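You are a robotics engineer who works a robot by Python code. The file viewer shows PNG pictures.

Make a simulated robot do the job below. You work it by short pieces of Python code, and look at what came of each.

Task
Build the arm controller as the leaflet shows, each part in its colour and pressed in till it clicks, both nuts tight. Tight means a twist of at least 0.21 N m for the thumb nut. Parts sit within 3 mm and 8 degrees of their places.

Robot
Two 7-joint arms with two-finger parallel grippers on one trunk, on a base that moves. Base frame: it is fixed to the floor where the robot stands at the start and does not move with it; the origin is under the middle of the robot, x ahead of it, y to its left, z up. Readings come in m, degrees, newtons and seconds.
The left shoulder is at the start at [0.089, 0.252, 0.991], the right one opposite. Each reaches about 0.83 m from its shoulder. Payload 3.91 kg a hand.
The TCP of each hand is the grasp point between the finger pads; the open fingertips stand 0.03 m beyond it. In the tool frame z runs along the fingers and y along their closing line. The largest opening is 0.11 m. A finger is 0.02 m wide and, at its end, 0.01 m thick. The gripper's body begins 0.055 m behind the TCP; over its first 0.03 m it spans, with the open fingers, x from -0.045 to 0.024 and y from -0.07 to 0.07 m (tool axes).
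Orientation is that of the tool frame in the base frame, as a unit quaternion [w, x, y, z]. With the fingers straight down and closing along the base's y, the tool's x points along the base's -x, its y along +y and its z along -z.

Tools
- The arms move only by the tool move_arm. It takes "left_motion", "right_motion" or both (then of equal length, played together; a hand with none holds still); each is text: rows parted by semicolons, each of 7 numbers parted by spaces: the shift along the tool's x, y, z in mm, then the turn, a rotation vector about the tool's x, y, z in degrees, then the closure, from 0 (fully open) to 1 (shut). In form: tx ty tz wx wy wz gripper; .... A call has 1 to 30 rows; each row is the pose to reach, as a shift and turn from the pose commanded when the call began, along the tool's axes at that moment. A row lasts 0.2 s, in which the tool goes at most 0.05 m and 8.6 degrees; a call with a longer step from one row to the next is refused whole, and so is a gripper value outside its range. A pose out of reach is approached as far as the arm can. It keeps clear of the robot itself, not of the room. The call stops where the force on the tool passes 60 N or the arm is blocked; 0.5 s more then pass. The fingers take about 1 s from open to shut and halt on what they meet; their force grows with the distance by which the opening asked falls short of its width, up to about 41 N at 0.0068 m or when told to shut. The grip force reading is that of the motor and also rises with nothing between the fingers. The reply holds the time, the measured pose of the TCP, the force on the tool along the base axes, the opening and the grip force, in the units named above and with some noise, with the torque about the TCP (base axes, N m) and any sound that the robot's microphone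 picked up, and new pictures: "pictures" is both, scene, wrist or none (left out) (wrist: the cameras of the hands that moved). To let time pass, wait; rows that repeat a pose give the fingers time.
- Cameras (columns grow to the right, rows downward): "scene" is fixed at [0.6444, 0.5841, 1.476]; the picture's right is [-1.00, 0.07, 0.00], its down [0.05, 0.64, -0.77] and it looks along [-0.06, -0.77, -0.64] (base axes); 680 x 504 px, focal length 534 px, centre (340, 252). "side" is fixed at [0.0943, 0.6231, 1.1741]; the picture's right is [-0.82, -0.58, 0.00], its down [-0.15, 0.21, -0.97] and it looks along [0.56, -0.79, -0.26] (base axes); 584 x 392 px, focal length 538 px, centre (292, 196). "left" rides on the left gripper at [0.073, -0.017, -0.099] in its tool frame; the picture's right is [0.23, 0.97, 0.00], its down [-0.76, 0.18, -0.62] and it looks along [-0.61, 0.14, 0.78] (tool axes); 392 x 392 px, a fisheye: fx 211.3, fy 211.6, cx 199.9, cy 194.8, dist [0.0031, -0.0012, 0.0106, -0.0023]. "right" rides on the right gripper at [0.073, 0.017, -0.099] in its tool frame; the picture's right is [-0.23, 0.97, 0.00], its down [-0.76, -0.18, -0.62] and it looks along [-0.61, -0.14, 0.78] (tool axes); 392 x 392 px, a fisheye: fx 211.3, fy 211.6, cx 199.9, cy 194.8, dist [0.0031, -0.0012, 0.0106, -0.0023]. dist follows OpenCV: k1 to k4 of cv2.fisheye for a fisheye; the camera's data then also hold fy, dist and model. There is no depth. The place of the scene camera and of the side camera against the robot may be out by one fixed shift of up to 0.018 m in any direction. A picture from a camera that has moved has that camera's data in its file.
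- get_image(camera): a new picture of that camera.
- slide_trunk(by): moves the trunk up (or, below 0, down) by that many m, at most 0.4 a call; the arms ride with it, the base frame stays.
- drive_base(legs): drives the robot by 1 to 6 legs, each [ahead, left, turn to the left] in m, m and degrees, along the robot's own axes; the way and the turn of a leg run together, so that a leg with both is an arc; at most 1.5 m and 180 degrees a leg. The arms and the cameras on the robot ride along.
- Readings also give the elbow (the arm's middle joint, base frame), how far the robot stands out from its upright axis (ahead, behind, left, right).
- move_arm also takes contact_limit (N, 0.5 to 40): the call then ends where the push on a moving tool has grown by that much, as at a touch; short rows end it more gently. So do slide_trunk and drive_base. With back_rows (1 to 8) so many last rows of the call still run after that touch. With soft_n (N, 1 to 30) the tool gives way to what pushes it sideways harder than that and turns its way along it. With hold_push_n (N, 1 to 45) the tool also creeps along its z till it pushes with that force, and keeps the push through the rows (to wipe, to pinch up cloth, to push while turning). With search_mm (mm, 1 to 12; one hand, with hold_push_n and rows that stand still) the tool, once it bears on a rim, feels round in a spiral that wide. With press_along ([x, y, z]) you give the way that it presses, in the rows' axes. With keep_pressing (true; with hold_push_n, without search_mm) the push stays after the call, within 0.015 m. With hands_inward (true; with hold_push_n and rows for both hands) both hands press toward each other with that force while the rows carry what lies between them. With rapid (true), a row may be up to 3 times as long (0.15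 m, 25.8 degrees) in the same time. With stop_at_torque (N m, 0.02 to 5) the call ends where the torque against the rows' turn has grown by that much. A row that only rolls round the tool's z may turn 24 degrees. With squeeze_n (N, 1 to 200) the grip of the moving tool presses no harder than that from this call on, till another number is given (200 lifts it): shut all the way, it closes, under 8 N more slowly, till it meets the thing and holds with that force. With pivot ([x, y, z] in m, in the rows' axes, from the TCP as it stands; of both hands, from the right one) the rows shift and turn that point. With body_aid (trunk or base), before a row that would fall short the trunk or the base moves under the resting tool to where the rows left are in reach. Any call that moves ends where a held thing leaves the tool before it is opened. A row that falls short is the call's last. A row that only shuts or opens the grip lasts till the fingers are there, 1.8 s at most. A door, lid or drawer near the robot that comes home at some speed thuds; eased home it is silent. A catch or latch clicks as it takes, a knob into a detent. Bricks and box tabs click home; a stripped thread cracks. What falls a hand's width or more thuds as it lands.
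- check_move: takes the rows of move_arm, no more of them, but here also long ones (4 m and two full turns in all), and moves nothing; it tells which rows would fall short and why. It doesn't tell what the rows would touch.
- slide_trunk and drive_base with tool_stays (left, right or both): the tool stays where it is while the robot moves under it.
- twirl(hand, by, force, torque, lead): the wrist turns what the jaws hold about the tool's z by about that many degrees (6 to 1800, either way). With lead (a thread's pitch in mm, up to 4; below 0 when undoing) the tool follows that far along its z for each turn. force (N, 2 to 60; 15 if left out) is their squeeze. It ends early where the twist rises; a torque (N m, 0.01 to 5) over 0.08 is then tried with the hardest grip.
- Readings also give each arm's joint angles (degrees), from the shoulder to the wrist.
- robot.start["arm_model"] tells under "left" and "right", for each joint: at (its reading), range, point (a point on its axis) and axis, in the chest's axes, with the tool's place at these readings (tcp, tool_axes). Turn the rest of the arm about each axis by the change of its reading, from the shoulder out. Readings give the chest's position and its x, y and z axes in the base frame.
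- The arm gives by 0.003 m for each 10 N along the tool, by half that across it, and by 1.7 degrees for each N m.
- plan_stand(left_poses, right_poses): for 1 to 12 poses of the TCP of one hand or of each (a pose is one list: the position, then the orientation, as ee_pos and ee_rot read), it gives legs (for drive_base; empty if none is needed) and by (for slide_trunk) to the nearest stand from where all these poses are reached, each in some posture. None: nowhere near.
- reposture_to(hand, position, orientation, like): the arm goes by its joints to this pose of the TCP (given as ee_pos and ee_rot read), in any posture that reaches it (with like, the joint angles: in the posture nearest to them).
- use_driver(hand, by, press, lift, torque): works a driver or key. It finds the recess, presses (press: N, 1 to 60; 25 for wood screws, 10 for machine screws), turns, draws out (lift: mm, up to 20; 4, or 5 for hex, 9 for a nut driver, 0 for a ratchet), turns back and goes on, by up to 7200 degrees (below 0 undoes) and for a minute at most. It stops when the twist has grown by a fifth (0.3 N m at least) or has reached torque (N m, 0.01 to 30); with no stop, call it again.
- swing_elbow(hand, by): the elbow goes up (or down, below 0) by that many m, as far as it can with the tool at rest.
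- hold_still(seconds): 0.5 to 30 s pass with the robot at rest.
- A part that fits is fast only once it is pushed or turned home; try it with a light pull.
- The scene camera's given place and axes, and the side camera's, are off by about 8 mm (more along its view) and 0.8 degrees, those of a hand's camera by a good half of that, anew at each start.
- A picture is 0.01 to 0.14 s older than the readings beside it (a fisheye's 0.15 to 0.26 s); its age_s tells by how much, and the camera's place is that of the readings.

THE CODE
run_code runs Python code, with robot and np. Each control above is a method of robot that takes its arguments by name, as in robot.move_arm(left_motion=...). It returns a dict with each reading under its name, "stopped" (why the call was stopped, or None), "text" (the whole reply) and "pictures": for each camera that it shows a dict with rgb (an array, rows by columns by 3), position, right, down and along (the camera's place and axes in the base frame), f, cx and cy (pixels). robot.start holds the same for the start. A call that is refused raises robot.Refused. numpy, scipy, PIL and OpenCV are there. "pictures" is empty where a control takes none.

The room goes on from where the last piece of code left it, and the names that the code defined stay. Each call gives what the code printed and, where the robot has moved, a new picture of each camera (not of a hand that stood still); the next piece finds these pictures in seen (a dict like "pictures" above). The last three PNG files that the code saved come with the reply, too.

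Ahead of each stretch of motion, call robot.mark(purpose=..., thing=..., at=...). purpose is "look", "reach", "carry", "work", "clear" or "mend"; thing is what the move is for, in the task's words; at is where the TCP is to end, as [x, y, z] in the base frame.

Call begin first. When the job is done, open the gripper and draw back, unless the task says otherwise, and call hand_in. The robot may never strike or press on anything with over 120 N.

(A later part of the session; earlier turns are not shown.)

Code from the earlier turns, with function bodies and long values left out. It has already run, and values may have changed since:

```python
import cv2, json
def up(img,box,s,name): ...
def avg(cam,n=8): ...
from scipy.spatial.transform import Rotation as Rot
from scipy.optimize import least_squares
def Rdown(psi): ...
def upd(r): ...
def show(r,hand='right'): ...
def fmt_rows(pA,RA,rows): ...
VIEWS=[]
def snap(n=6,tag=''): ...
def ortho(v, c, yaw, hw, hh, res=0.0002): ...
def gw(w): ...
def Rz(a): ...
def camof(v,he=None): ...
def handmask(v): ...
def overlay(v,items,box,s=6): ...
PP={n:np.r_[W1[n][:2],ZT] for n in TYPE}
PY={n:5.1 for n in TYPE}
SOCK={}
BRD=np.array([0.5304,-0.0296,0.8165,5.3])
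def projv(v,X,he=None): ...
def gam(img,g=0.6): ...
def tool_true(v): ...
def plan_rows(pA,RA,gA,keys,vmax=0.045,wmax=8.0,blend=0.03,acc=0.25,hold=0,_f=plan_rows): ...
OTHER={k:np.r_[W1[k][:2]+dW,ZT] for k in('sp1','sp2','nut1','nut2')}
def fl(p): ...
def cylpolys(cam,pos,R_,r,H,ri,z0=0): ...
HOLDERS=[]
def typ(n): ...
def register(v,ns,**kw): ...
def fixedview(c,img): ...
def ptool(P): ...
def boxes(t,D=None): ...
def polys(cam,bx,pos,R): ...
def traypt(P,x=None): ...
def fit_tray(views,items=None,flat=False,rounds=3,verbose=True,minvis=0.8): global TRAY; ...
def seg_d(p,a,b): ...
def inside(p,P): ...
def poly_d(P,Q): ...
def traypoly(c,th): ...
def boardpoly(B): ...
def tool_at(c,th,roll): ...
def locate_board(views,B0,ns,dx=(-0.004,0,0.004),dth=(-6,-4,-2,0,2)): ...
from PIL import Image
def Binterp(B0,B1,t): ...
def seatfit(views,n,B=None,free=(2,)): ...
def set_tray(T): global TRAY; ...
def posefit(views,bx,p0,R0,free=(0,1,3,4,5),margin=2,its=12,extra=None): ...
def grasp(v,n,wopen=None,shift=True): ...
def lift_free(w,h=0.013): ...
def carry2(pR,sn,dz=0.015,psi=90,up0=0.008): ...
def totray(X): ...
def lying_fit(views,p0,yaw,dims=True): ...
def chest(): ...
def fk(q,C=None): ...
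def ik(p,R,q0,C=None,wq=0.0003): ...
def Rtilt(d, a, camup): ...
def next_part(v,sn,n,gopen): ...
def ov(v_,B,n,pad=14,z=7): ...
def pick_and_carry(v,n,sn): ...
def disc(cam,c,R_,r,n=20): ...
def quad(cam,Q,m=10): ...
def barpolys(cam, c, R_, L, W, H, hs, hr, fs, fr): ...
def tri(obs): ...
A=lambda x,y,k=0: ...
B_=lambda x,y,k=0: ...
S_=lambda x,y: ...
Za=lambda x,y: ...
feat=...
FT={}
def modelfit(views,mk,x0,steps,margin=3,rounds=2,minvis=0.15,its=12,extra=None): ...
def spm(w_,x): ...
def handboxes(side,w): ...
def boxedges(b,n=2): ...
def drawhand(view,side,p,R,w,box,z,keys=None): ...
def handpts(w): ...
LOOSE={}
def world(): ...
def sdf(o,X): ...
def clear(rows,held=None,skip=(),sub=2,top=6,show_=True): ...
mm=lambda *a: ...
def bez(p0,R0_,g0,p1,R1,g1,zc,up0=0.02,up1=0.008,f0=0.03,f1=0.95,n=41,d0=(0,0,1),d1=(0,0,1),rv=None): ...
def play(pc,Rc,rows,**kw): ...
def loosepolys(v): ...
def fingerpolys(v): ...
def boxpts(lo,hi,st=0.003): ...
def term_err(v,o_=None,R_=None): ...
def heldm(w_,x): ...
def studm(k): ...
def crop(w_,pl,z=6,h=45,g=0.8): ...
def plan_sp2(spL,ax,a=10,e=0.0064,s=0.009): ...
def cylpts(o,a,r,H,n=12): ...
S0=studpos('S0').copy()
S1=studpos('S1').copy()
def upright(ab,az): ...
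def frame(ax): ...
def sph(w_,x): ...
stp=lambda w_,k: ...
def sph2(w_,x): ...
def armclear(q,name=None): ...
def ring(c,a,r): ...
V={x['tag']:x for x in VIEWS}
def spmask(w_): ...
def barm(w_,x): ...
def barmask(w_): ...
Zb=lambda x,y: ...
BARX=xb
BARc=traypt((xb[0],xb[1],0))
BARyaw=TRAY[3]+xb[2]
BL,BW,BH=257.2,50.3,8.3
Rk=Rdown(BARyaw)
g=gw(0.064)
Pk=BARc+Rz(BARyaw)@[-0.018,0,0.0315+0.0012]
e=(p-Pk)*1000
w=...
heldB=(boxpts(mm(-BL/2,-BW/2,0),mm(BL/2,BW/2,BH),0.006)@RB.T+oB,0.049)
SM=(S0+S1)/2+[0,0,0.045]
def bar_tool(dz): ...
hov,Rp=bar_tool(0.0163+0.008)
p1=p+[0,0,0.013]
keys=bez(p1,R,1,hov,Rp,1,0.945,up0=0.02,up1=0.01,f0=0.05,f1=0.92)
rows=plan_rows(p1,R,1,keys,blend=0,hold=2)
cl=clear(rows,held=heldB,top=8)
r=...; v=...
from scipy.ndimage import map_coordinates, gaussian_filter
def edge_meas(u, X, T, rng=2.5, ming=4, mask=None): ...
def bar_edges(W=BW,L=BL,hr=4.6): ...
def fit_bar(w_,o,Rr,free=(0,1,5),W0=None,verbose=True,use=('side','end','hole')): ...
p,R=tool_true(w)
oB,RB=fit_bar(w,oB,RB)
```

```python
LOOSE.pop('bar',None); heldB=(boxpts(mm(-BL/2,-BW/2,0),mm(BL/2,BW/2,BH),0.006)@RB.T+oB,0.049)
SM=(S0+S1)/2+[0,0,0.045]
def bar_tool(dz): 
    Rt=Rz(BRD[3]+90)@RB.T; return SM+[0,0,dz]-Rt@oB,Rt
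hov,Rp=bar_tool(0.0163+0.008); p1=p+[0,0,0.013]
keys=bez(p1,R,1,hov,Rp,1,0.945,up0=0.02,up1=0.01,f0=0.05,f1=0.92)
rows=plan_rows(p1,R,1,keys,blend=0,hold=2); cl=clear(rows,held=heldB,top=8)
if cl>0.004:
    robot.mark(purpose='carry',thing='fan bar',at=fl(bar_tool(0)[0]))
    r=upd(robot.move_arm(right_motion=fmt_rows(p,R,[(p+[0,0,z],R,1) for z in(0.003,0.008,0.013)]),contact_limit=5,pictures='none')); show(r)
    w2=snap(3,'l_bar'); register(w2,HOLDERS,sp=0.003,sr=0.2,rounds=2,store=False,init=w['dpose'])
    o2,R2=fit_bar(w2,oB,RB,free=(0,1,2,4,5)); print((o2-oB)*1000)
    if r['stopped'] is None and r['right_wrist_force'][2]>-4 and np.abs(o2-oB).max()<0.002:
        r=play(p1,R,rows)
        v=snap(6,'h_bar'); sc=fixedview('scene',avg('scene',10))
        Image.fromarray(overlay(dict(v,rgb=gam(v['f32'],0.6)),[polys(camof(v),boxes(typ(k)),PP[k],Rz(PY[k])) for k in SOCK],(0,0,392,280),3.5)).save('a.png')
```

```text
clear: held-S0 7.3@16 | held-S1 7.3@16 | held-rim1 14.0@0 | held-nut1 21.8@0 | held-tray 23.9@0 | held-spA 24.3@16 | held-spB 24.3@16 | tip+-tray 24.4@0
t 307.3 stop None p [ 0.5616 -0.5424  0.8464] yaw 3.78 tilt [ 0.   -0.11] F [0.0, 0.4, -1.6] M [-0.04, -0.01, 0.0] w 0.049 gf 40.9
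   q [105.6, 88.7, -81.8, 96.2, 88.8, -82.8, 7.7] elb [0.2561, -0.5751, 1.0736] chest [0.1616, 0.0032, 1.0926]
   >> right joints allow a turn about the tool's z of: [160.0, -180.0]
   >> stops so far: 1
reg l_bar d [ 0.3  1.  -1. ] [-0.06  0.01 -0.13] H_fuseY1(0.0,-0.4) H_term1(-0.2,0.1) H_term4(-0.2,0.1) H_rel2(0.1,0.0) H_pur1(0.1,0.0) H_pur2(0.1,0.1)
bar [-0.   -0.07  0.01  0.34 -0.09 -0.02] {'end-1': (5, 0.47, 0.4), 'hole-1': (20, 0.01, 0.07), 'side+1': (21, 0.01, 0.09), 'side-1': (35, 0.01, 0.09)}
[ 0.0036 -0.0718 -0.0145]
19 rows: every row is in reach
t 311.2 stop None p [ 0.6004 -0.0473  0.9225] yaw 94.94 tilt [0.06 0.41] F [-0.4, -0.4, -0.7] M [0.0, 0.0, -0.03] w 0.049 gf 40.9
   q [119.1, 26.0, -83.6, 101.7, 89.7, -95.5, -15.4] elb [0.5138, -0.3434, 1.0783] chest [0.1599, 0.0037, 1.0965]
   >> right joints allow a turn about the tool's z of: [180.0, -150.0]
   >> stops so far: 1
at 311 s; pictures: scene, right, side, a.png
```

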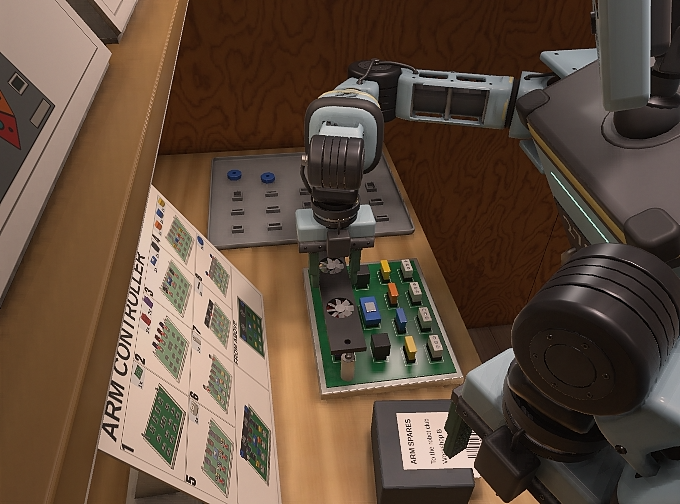

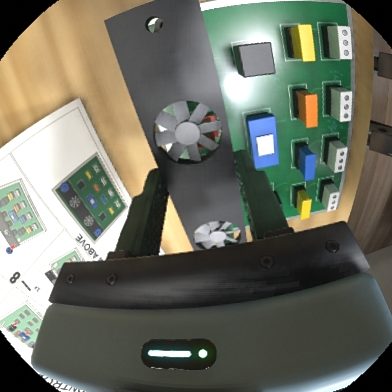

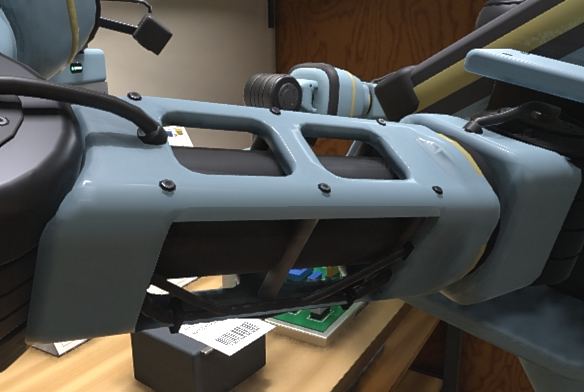

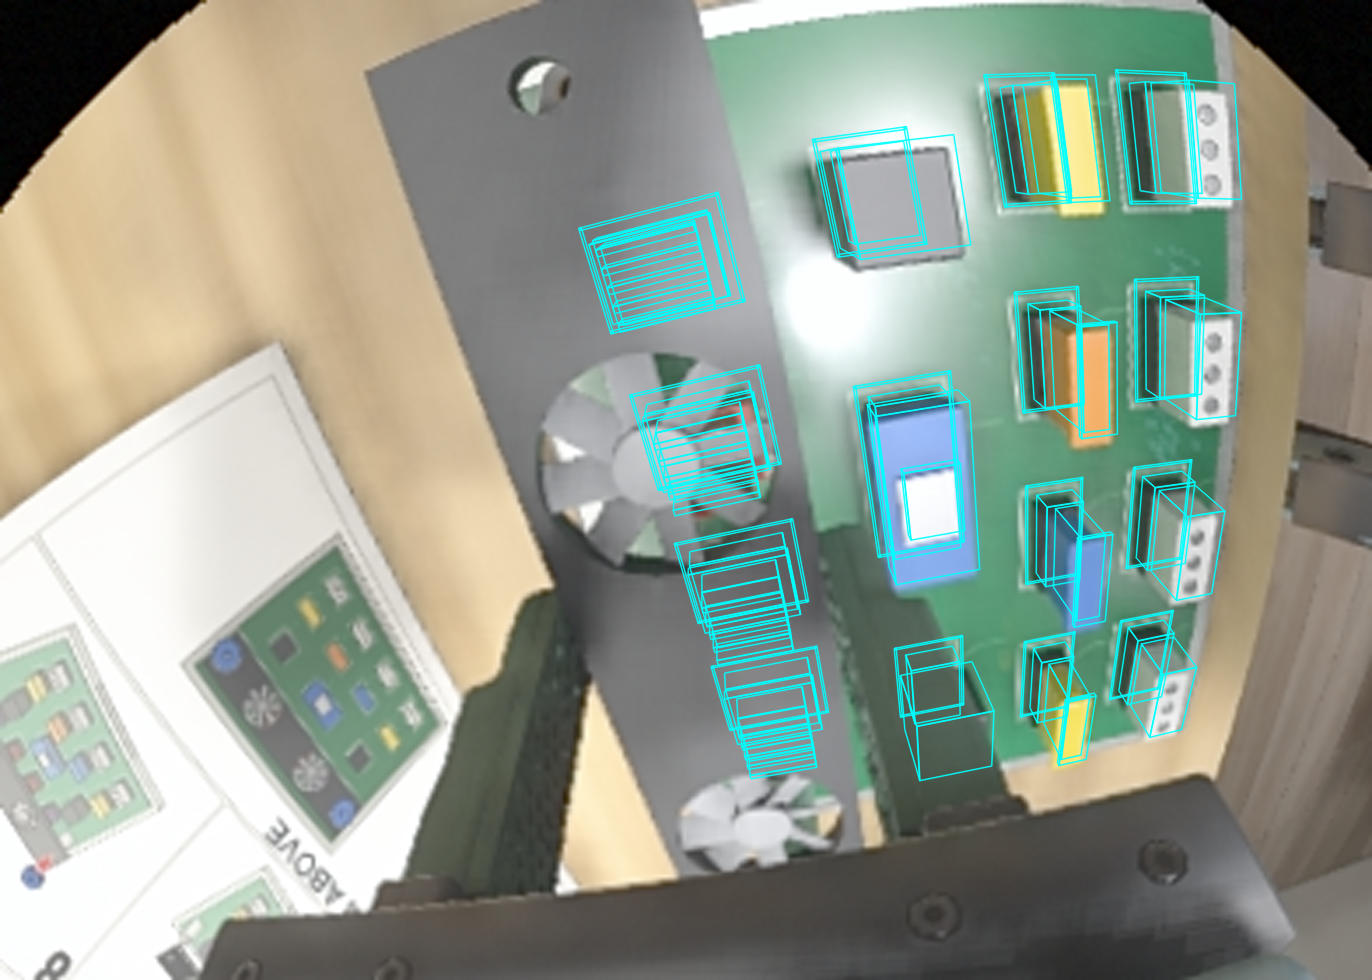

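```python
nsb=['T0','T1','T2','T3','F0','F1','F2','F3','M0','M1']
def bar_state(v,sc=None,init=None):
    global oB,RB
    register(v,nsb,sp=0.003,sr=0.15,rounds=3,store=False,minvis=0.7,init=init)
    o2,R2=fit_bar(v,oB,RB,free=(0,1,2,4,5)); p,R=tool_true(v); c=p+R@o2; Rb=R@R2
    for s,S in((-1,S0),(1,S1)): print('hole',s,'- stud (board axes, underside over spacer top)',(Rz(BRD[3]).T@(c+Rb@[s*0.115,0,0]-S-[0,0,0.045])*1000).round(2))
    print('roll %.2f'%np.degrees(Rb[2,1]))
    return o2,R2,c,Rb
o2,R2,c,Rb=bar_state(v)
def barview(u,c,Rb): return [a for a in barpolys(camof(u),c,Rb,BL,BW,BH,230,4.6,97,21)]
def stack(u,k): 
    S=S0 if k=='S0' else S1; return [cylpolys(camof(u),S,np.eye(3),10,45,4.65)[-2],cylpolys(camof(u),S,np.eye(3),3.7,61.3,0.1)[-2]]
def two(u,pl,b,z,g=0.7):
    q=dict(u,rgb=gam(u['f32'],g)); return np.hstack([overlay(q,pl,b,z),overlay(q,[],b,z)])
Image.fromarray(two(v,[barview(v,c,Rb),stack(v,'S0')],(135,5,175,45),16)).save('a.png')
Image.fromarray(two(sc,[barview(sc,c,Rb),stack(sc,'S1')],(315,290,380,385),10,0.55)).save('b.png')
```

```text
reg h_bar d [-0.8 -2.3  1.7] [-0.08  0.02  0.03] T0(0.1,0.2) T1(0.0,0.1) T2(0.0,0.1) T3(0.0,-0.1) F0(-0.1,0.0) F1(-0.1,-0.1) F2(0.1,-0.0) F3(-0.1,-0.3) M0(-0.3,-0.4) M1(0.2,0.3)
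bar [ 0.47  0.25  0.6  -0.21  0.1   0.03] {'end-1': (5, -0.12, 0.07), 'hole-1': (11, 0.54, 0.49), 'side+1': (21, 0.04, 0.25), 'side-1': (35, -0.0, 0.05)}
hole -1 - stud (board axes, underside over spacer top) [ 3.39  0.28 26.33]
hole 1 - stud (board axes, underside over spacer top) [ 2.91  0.26 28.72]
roll -0.05
at 311 s; pictures: a.png, b.png
```

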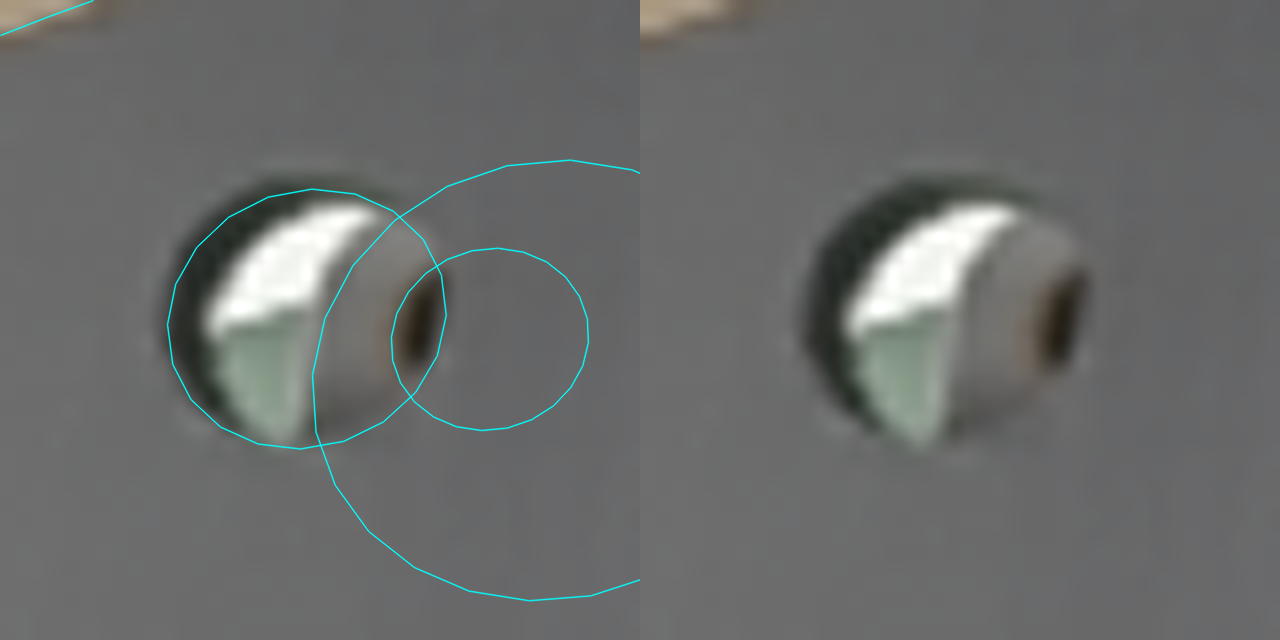

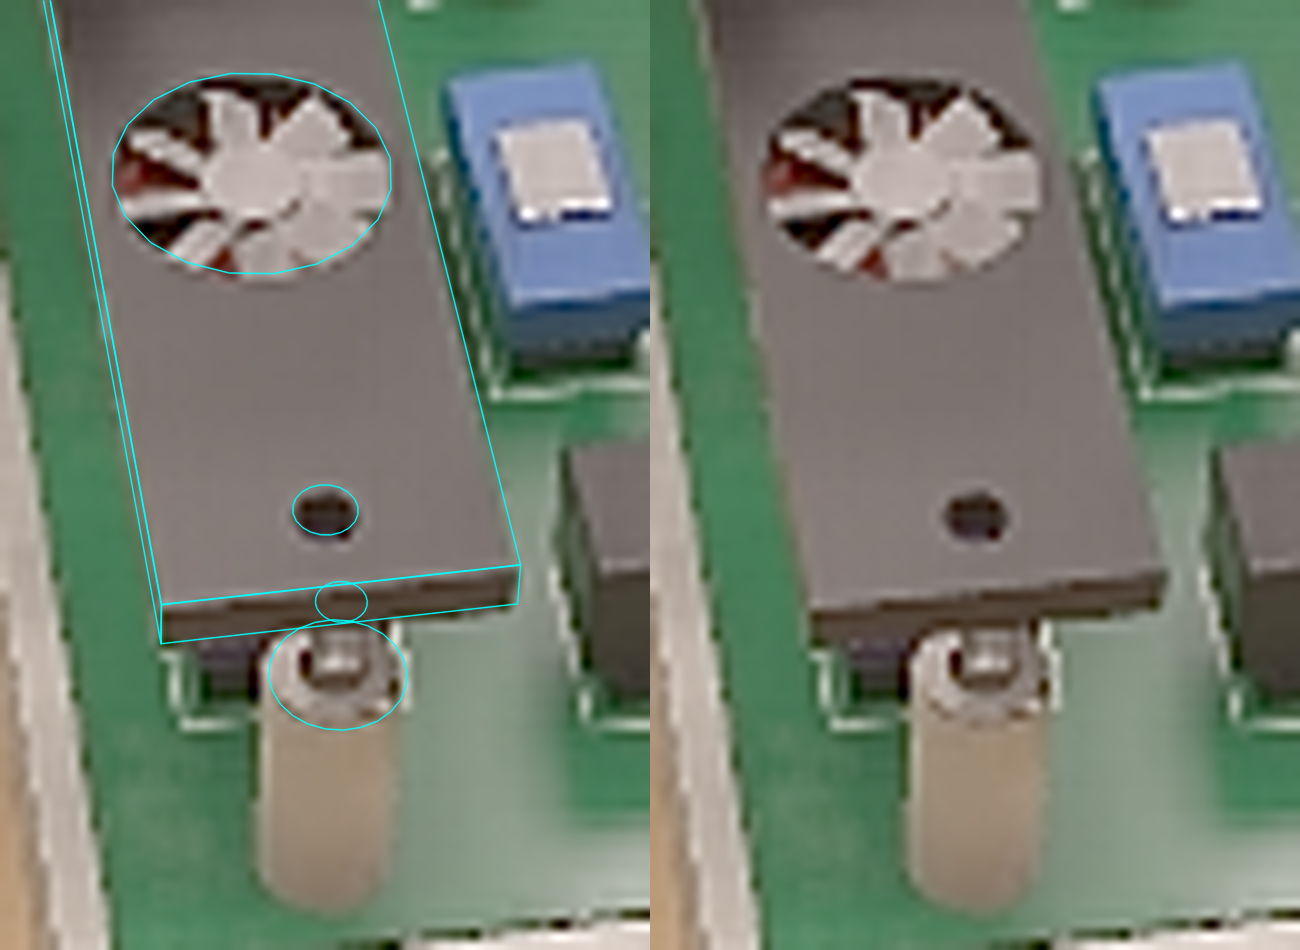

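```python
def bar_state(v,init=None):
    register(v,nsb,sp=0.003,sr=0.15,rounds=3,store=False,minvis=0.7,init=init)
    fit_bar(v,oB,RB,free=(0,1,5),use=('side','end')); p,R=tool_true(v); c=p+R@oB; Rb=R@RB
    for s,S in((-1,S0),(1,S1)): print('hole',s,'- stud (board axes, underside over spacer top)',(Rz(BRD[3]).T@(c+Rb@[s*0.115,0,0]-S-[0,0,0.045])*1000).round(2))
    return c,Rb
c,Rb=bar_state(v,v['dpose']); p,R=tool_true(v)
rows=[(*bar_tool(z),1) for z in(0.023,0.0195,0.0195,0.0195)]
r=play(p,R,rows)
w=snap(6,'a2_bar'); sc=fixedview('scene',avg('scene',10)); c,Rb=bar_state(w,v['dpose'])
Image.fromarray(two(w,[barview(w,c,Rb),stack(w,'S0')],(135,5,175,45),16)).save('a.png')
Image.fromarray(two(sc,[barview(sc,c,Rb),stack(sc,'S1')],(315,290,380,385),10,0.55)).save('b.png')
```

```text
reg h_bar d [-0.8 -2.3  1.7] [-0.09  0.02  0.03] T0(0.1,0.2) T1(0.0,0.1) T2(0.0,0.1) T3(0.0,-0.1) F0(-0.1,0.0) F1(-0.1,-0.1) F2(0.1,-0.0) F3(-0.1,-0.3) M0(-0.3,-0.4) M1(0.2,0.3)
bar [0.49 0.09 0.03 0.17] {'end-1': (5, 0.0, 0.06), 'side+1': (21, 0.03, 0.24), 'side-1': (35, 0.0, 0.05)}
hole -1 - stud (board axes, underside over spacer top) [ 3.42 -0.19 26.15]
hole 1 - stud (board axes, underside over spacer top) [ 3.37 -0.2  27.69]
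4 rows: every row is in reach
t 312.1 stop None p [ 0.5965 -0.047   0.9139] yaw 95.03 tilt [ 0.08 -0.08] F [0.6, 0.9, -1.1] M [-0.03, -0.01, -0.04] w 0.049 gf 40.8
   q [118.4, 26.0, -84.1, 102.3, 88.9, -95.3, -14.8] elb [0.5143, -0.3423, 1.076] chest [0.1599, 0.0035, 1.0965]
   >> right joints allow a turn about the tool's z of: [180.0, -150.0]
   >> stops so far: 1
reg a2_bar d [-1.4  0.6 -0.5] [-0.02 -0.01  0.08] T0(0.0,0.3) T1(-0.0,0.1) T2(0.1,0.1) T3(0.1,-0.1) F0(-0.1,-0.0) F1(-0.0,-0.0) F2(0.1,-0.0) F3(-0.1,-0.3) M0(-0.2,-0.4) M1(0.4,0.3)
bar [0.48 0.1  0.03 0.2 ] {'end-1': (5, 0.0, 0.06), 'side+1': (21, 0.08, 0.35), 'side-1': (35, -0.0, 0.04)}
hole -1 - stud (board axes, underside over spacer top) [-0.16  0.37 18.69]
hole 1 - stud (board axes, underside over spacer top) [-0.34  0.37 17.78]
at 312 s; pictures: scene, right, side, a.png, b.png
```

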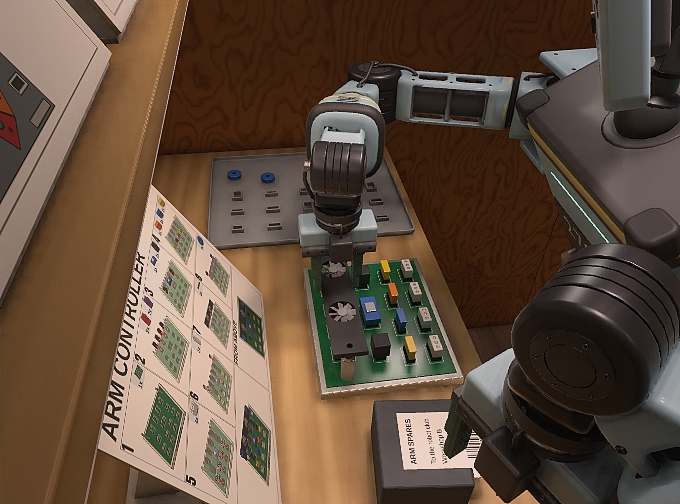

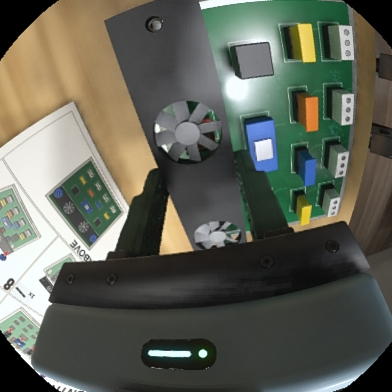

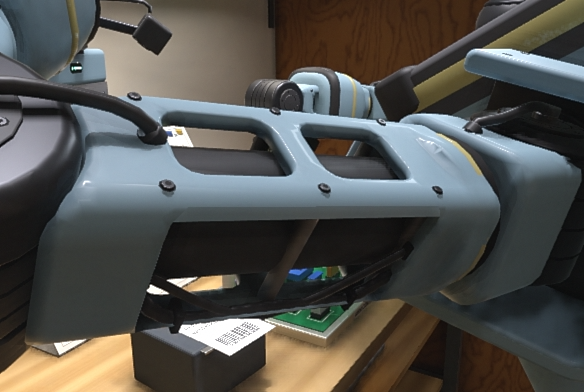

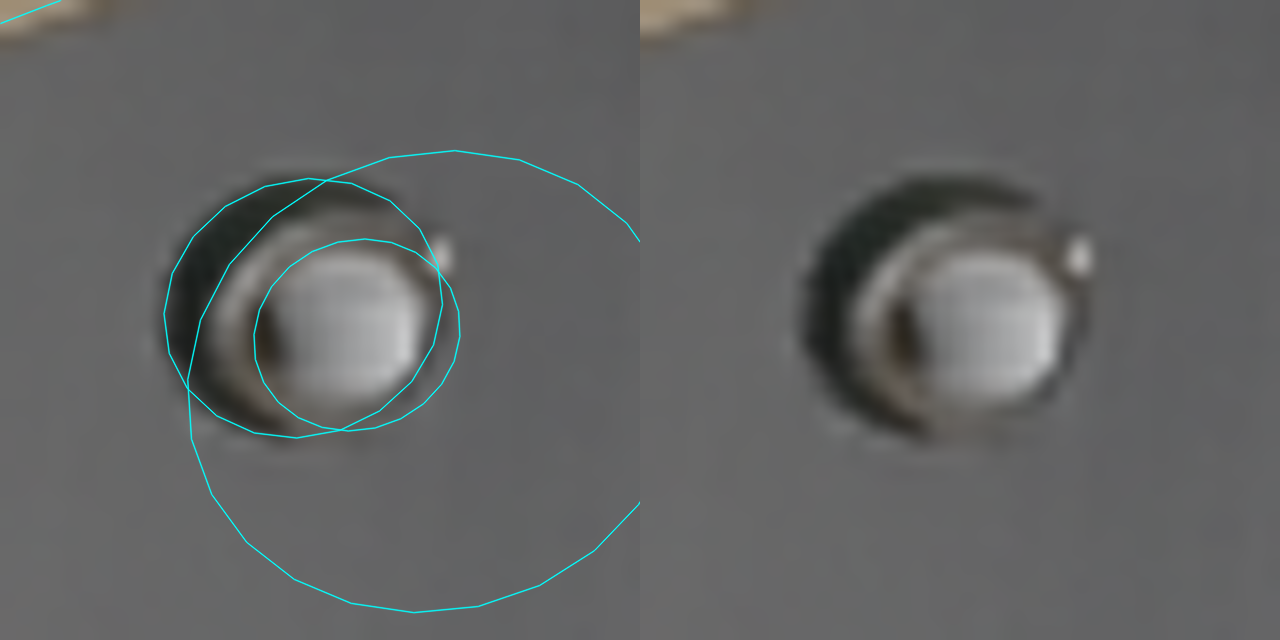

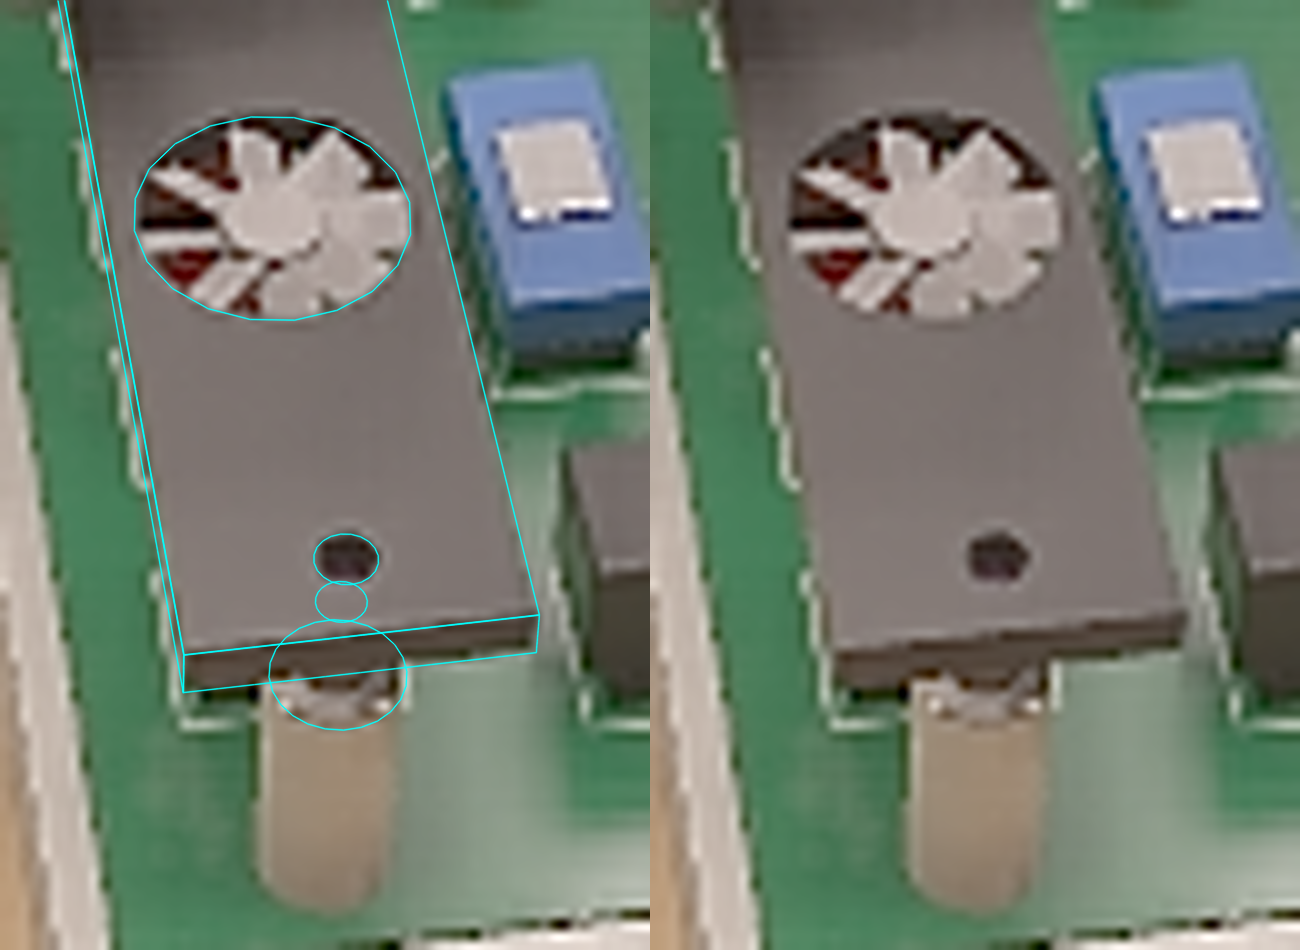

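```python
p,R=tool_true(w); sh=Rz(BRD[3])@np.array([0.0003,-0.0005,0])
rows=[(p+sh+[0,0,-z],R,1) for z in(0.002,0.0045,0.008,0.012,0.016,0.0185,0.0195)]
robot.mark(purpose='carry',thing='fan bar onto the studs',at=fl(bar_tool(0)[0]))
r=play(p,R,rows,contact_limit=5)
w=snap(6,'i_bar'); sc=fixedview('scene',avg('scene',10)); c,Rb=bar_state(w,v['dpose']); fit_bar(w,oB,RB,free=(0,1,2,4,5),use=('side','end'))
Image.fromarray(two(w,[barview(w,c,Rb),stack(w,'S0')],(135,5,175,45),16)).save('a.png')
Image.fromarray(two(sc,[barview(sc,c,Rb),stack(sc,'S1')],(315,290,380,385),10,0.55)).save('b.png')
```

```text
7 rows: every row is in reach
t 314.3 stop stopped in row 7 (right hand): the force on the tool changed by as much as was asked; the commanded pose now lies on the row's line, as far along as the tool got p [ 0.5968 -0.0471  0.8955] yaw 94.78 tilt [0.08 0.08] F [-1.0, -0.5, 1.0] M [0.01, 0.03, 0.0] w 0.049 gf 40.7
   q [116.7, 26.2, -84.9, 102.5, 87.1, -93.9, -14.9] elb [0.5125, -0.3423, 1.0645] chest [0.1598, 0.0036, 1.0965]
   >> right joints allow a turn about the tool's z of: [190.0, -150.0]
   >> stops so far: 1
   >> stopped in row 7 (right hand): the force on the tool changed by as much as was asked; the commanded pose now lies on the row's line, as far along as the tool got
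reg i_bar d [-1.  -0.2  0.3] [ 0.   -0.01  0.01] T0(0.0,0.3) T1(0.0,0.1) T2(0.1,0.0) T3(-0.0,-0.1) F0(-0.1,0.1) F1(-0.0,0.0) F2(0.1,-0.1) M0(-0.2,-0.5) M1(0.2,0.2)
bar [0.5  0.06 0.02 0.16] {'end-1': (5, 0.0, 0.07), 'side+1': (21, 0.0, 0.16), 'side-1': (35, 0.0, 0.04)}
hole -1 - stud (board axes, underside over spacer top) [0.3  0.23 1.23]
hole 1 - stud (board axes, underside over spacer top) [0.15 0.23 1.59]
bar [ 0.64  0.06  0.17  0.15 -0.03 -0.  ] {'end-1': (5, 0.0, 0.07), 'side+1': (21, 0.01, 0.16), 'side-1': (35, 0.0, 0.04)}
at 314 s; pictures: scene, right, side, a.png, b.png
```

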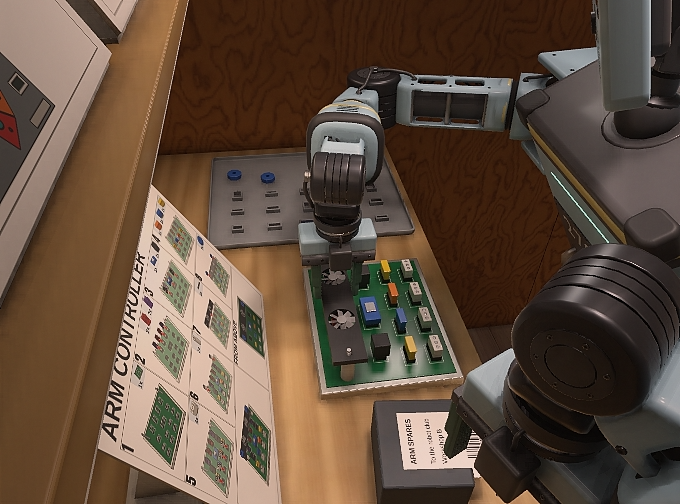

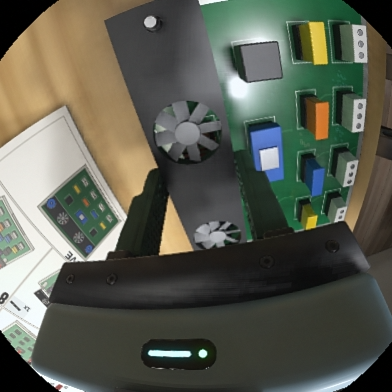

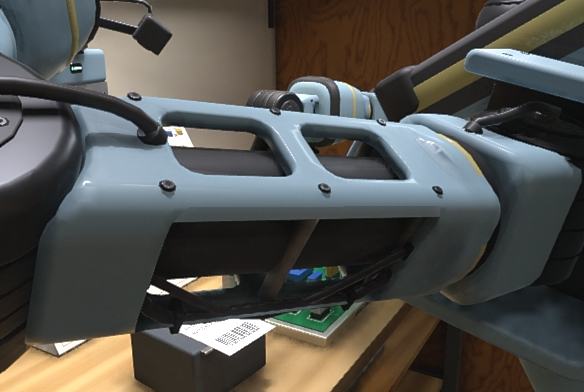

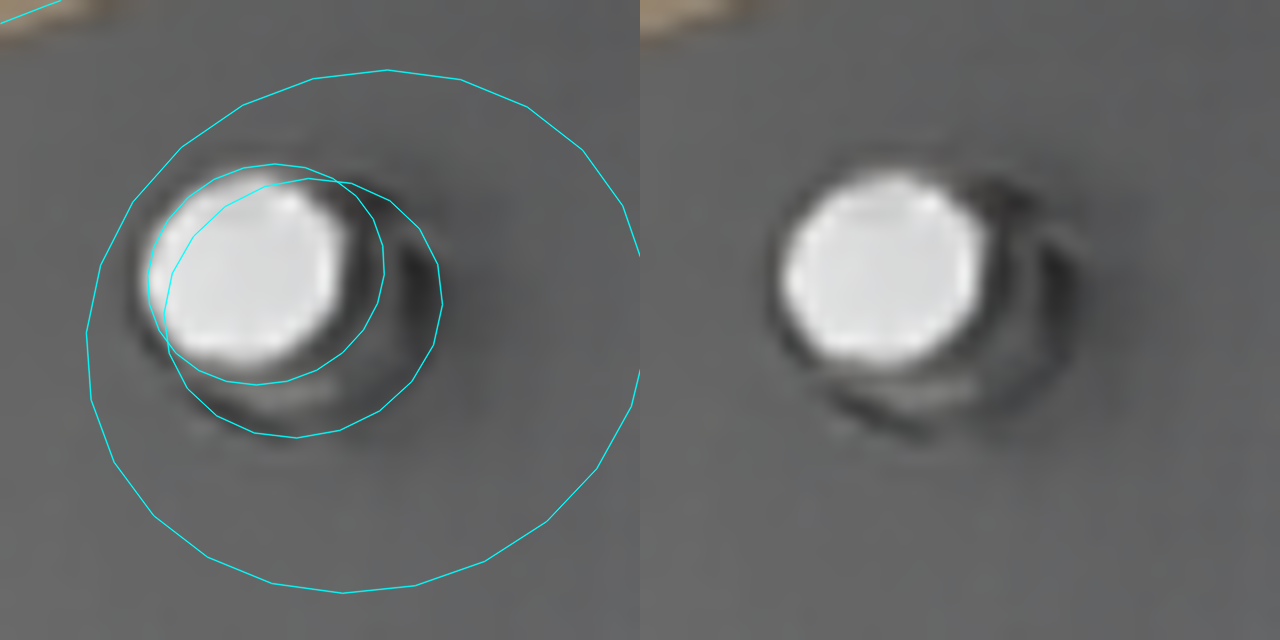

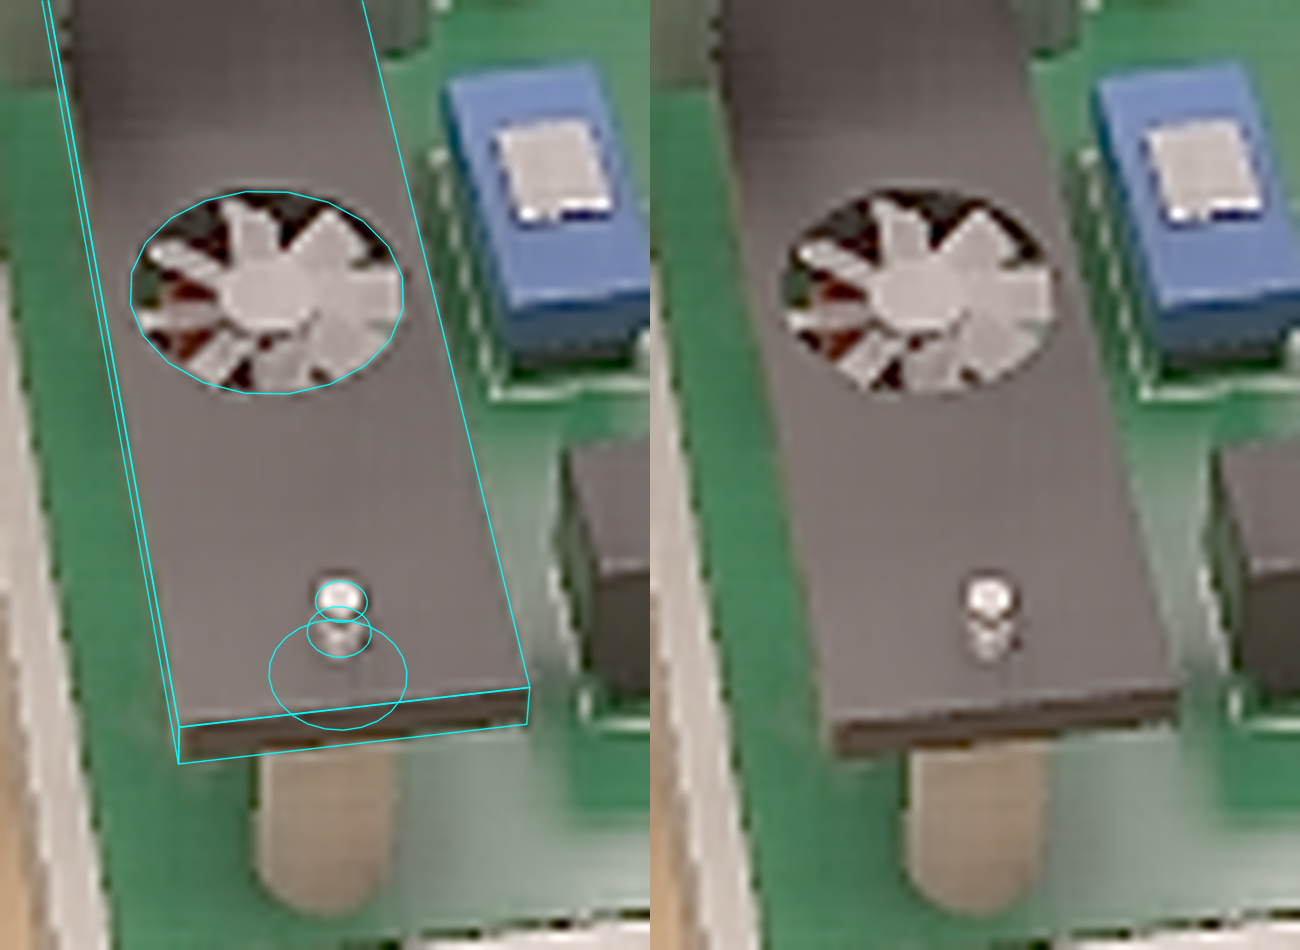

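```python
wB=w; p,R=tool_true(wB)
LOOSE['bar']=('b',SM+[0,0,0.0012+BH/2000],Rz(BRD[3]+90),mm(BL/2,BW/2,BH/2))
def quat(R): q=Rot.from_matrix(R).as_quat(); return [float(q[3]),float(q[0]),float(q[1]),float(q[2])]
for k in('nut1','nut2'):
    P=OTHER[k]+[0,0,0.0345]
    print(k,P,robot.check_move(right_motion=fmt_rows(p,R,[(p+[0,0,0.05],R,0.5),(P+[0,0,0.06],Rdown(5),0.5),(P+[0,0,0.02],Rdown(5),0.5),(P,Rdown(5),0.5)]))['text'])
poses=[fl(OTHER['nut2']+[0,0,z])+quat(Rdown(5)) for z in(0.0345,0.06)]+[fl(S+[0,0,0.095])+quat(Rdown(95)) for S in(S0,S1)]
print(robot.plan_stand(right_poses=poses)['text'])
print(robot.plan_stand(right_poses=poses[:2])['text'])
print(robot.start['text'][-900:])
```

```text
nut1 [ 0.7306 -0.485   0.8368] every row is in reach
nut2 [ 0.8091 -0.5003  0.8368] right hand would fall short: row 2, 3, 4 (row 2: the arm is stretched; short by 0.026 m and 5.0 degrees; the last pose is in reach with the trunk moved by -0.15 m; with body_aid the robot looks for a place from which the rows are in reach)
legs: [[-0.075, -0.3, 0.0], [0.0, 0.0, 60.0]]
by: 0.0
legs: [[-0.075, -0.375, 0.0], [0.0, 0.0, 60.0]]
by: 0.0
clock: 0.0
left_ee_pos: [0.4254, -0.0732, 1.1329]
left_ee_rot: [0.0, -0.001, 1.0, 0.0]
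left_wrist_force: [0.3, -0.5, -0.1]
left_moment: [0.01, 0.0, 0.02]
left_width: 0.1103
left_gripper_force: 0.0
left_joint angles: [159.7, -5.4, -71.9, 64.4, -63.4, 115.2, -98.6]
left_elbow: [0.3573, 0.1913, 1.1827]
right_ee_pos: [0.3235, -0.4002, 1.1531]
right_ee_rot: [0.001, -0.001, 1.0, 0.0]
right_wrist_force: [-0.5, -0.4, 0.4]
right_moment: [0.02, 0.01, -0.03]
right_width: 0.1101
right_gripper_force: 0.2
right_joint angles: [49.0, 127.8, 24.4, 102.5, 138.7, -112.2, 26.9]
right_elbow: [0.0703, -0.5058, 1.2069]
trunk travel left (down, up): [-0.25, 0.264]
robot x, y, heading: [0.0026, -0.0004, 0.1]
stands out: [0.473, 0.321, 0.312, 0.587]
chest position: [0.0728, 0.0001, 1.0017]
chest axes: [[0.8068, 0.0, -0.5908], [0.0, 1.0, 0.0], [0.5908, 0.0, 0.8068]]
at 314 s; pictures: scene, side
```

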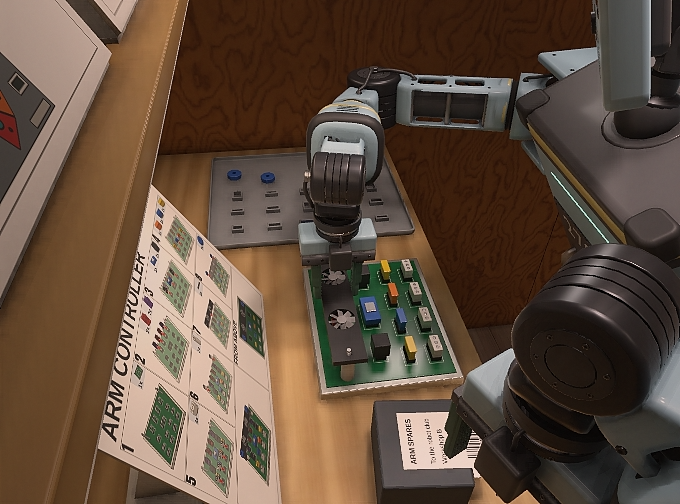

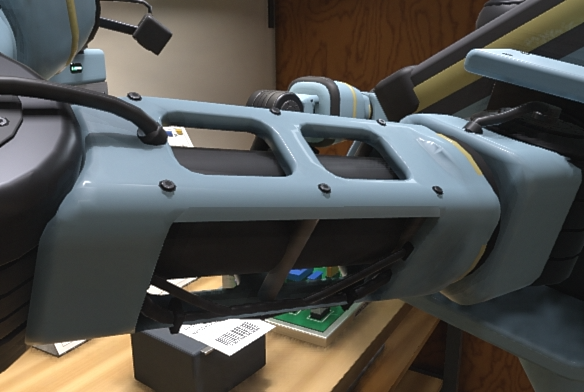

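```python
p,R=tool_true(wB); go=gw(0.06); Rk=Rdown(20); Pk=OTHER['nut1']+[0,0,0.0345]; hov=Pk+[0,0,0.02]
keys=bez(p,R,go,hov,Rk,gw(0.046),0.93,up0=0.03,up1=0.012,f0=0.08,f1=0.92)
rows=[(p,R,go)]*2+plan_rows(p,R,go,keys,blend=0,hold=2)
cl=clear(rows[2:],top=8)
if cl>0.003:
    robot.mark(purpose='reach',thing='blue thumb nut',at=fl(Pk))
    r=play(p-[0,0,0.0007],R,rows)
    v=snap(8,'pre_nut1')
    register(v,HOLDERS,sp=0.003,sr=0.2,rounds=3,store=False); p,R=tool_true(v); print((p-hov)*1000,np.degrees(Rot.from_matrix(R@Rk.T).as_rotvec()))
    Image.fromarray(crop(v,cylpolys(camof(v),OTHER['nut1'],np.eye(3),16,11.6,4.1),9,32,0.7)).save('a.png')
```

```text
clear: tip+-bar 6.0@0 | tip--bar 6.2@0 | tip--nut1 12.5@14 | tip+-nut1 12.5@14.5 | tip+-S0 14.7@4 | tip+-tray 23.0@14 | tip--tray 23.0@14 | fin+-bar 23.6@0
19 rows: every row is in reach
t 318.5 stop None p [ 0.729  -0.4869  0.858 ] yaw 19.70 tilt [-0.17 -0.38] F [0.3, -0.6, 0.5] M [0.0, -0.02, 0.0] w 0.0463 gf 0.1
   q [111.7, 56.4, -81.0, 59.5, 84.6, -88.9, -13.0] elb [0.4181, -0.4908, 1.0568] chest [0.1599, 0.0036, 1.0964]
   >> right joints allow a turn about the tool's z of: [180.0, -160.0]
   >> stops so far: 1
reg pre_nut1 d [-1.2  0.9  0.6] [ 0.01  0.08 -0.15] H_fuseY2(0.1,-0.1) H_fuseO(-0.0,-0.0) H_term1(-0.1,0.0) H_term3(-0.2,-0.0) H_rel1(0.0,0.1) H_rel2(0.0,0.0) H_pur1(0.2,-0.1)
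[-1.8652 -1.6129  1.1558] [-0.4051  0.1898 -0.3823]
at 319 s; pictures: scene, right, side, a.png
```

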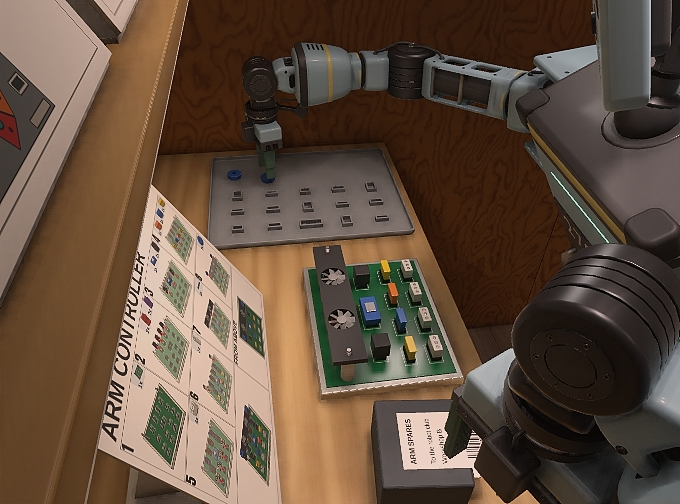

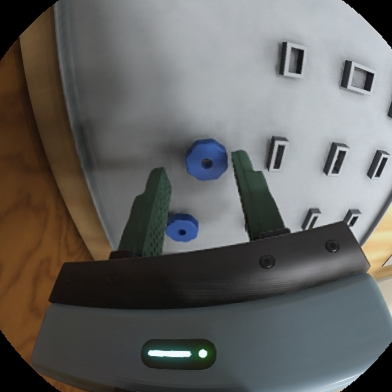

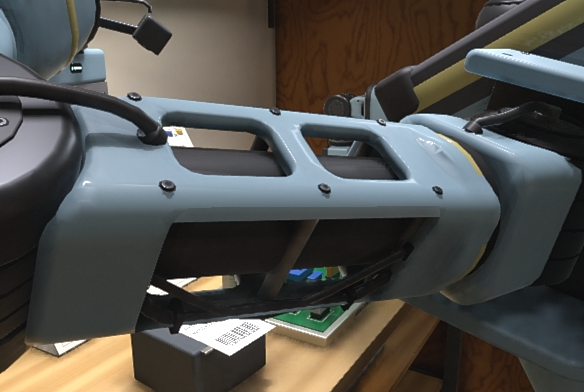

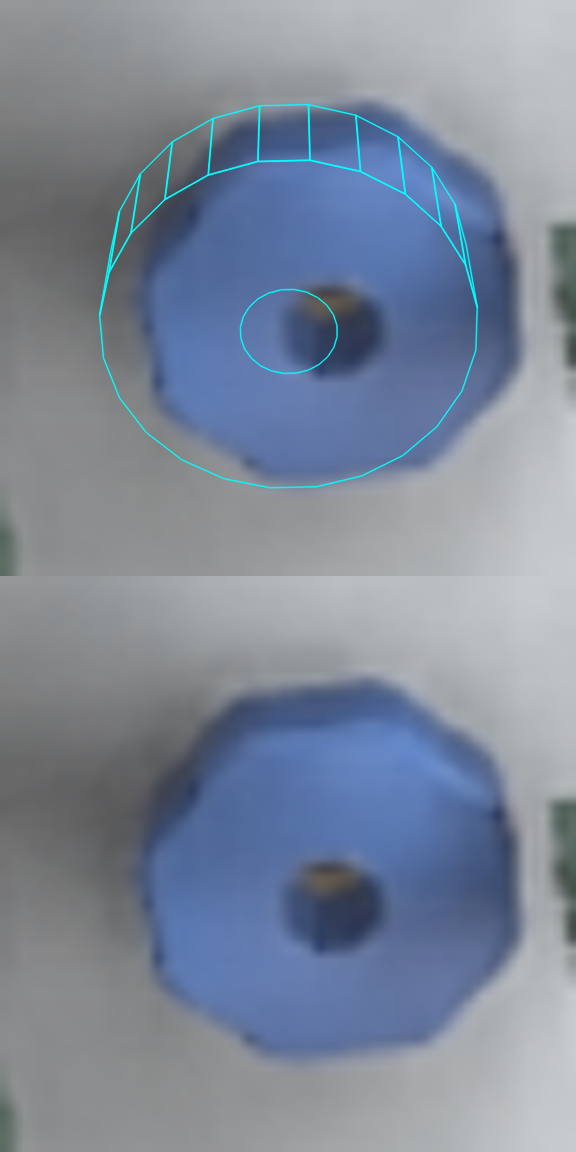

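```python
V={x['tag']:x for x in VIEWS}
X,e=tri(feat['nut1']+[(v,np.array([207.3,163.0])),]); print(totray(X),e)
sc=fixedview('scene',avg('scene',10))
ims=[up(gam(ortho(v,np.r_[X[:2],X[2]],20,0.025,0.025,0.0001).astype(float),0.7),1) if False else np.clip(255*(ortho(v,np.r_[X[:2],X[2]],20,0.025,0.025,0.0001)/255.)**0.7,0,255).astype(np.uint8)]
Image.fromarray(ims[0]).resize((900,900)).save('a.png')
def cropat(u,P,h,z,g=0.6):
    c=projv(u,P)[0].astype(int); return overlay(dict(u,rgb=gam(u['f32'],g)),[],(c[0]-h,c[1]-h,c[0]+h,c[1]+h),z)
N2=FT['nut2']
Image.fromarray(np.vstack([np.hstack([cropat(v,N2,20,12),cropat(V['pre_term1'],X,20,12),cropat(V['g_term1'],X,20,12)]),np.hstack([cropat(V['g_term3'],X,20,12),cropat(V['pre_sp2'],X-[0.008,0,0],20,12)[:480,:480] if False else cropat(V['pre_term3'],X,20,12),cropat(sc,N2,12,20)])])).save('b.png')
```

```text
[ 229.911  -176.9153   15.1681] 0.771208752560625
at 319 s; pictures: a.png, b.png
```

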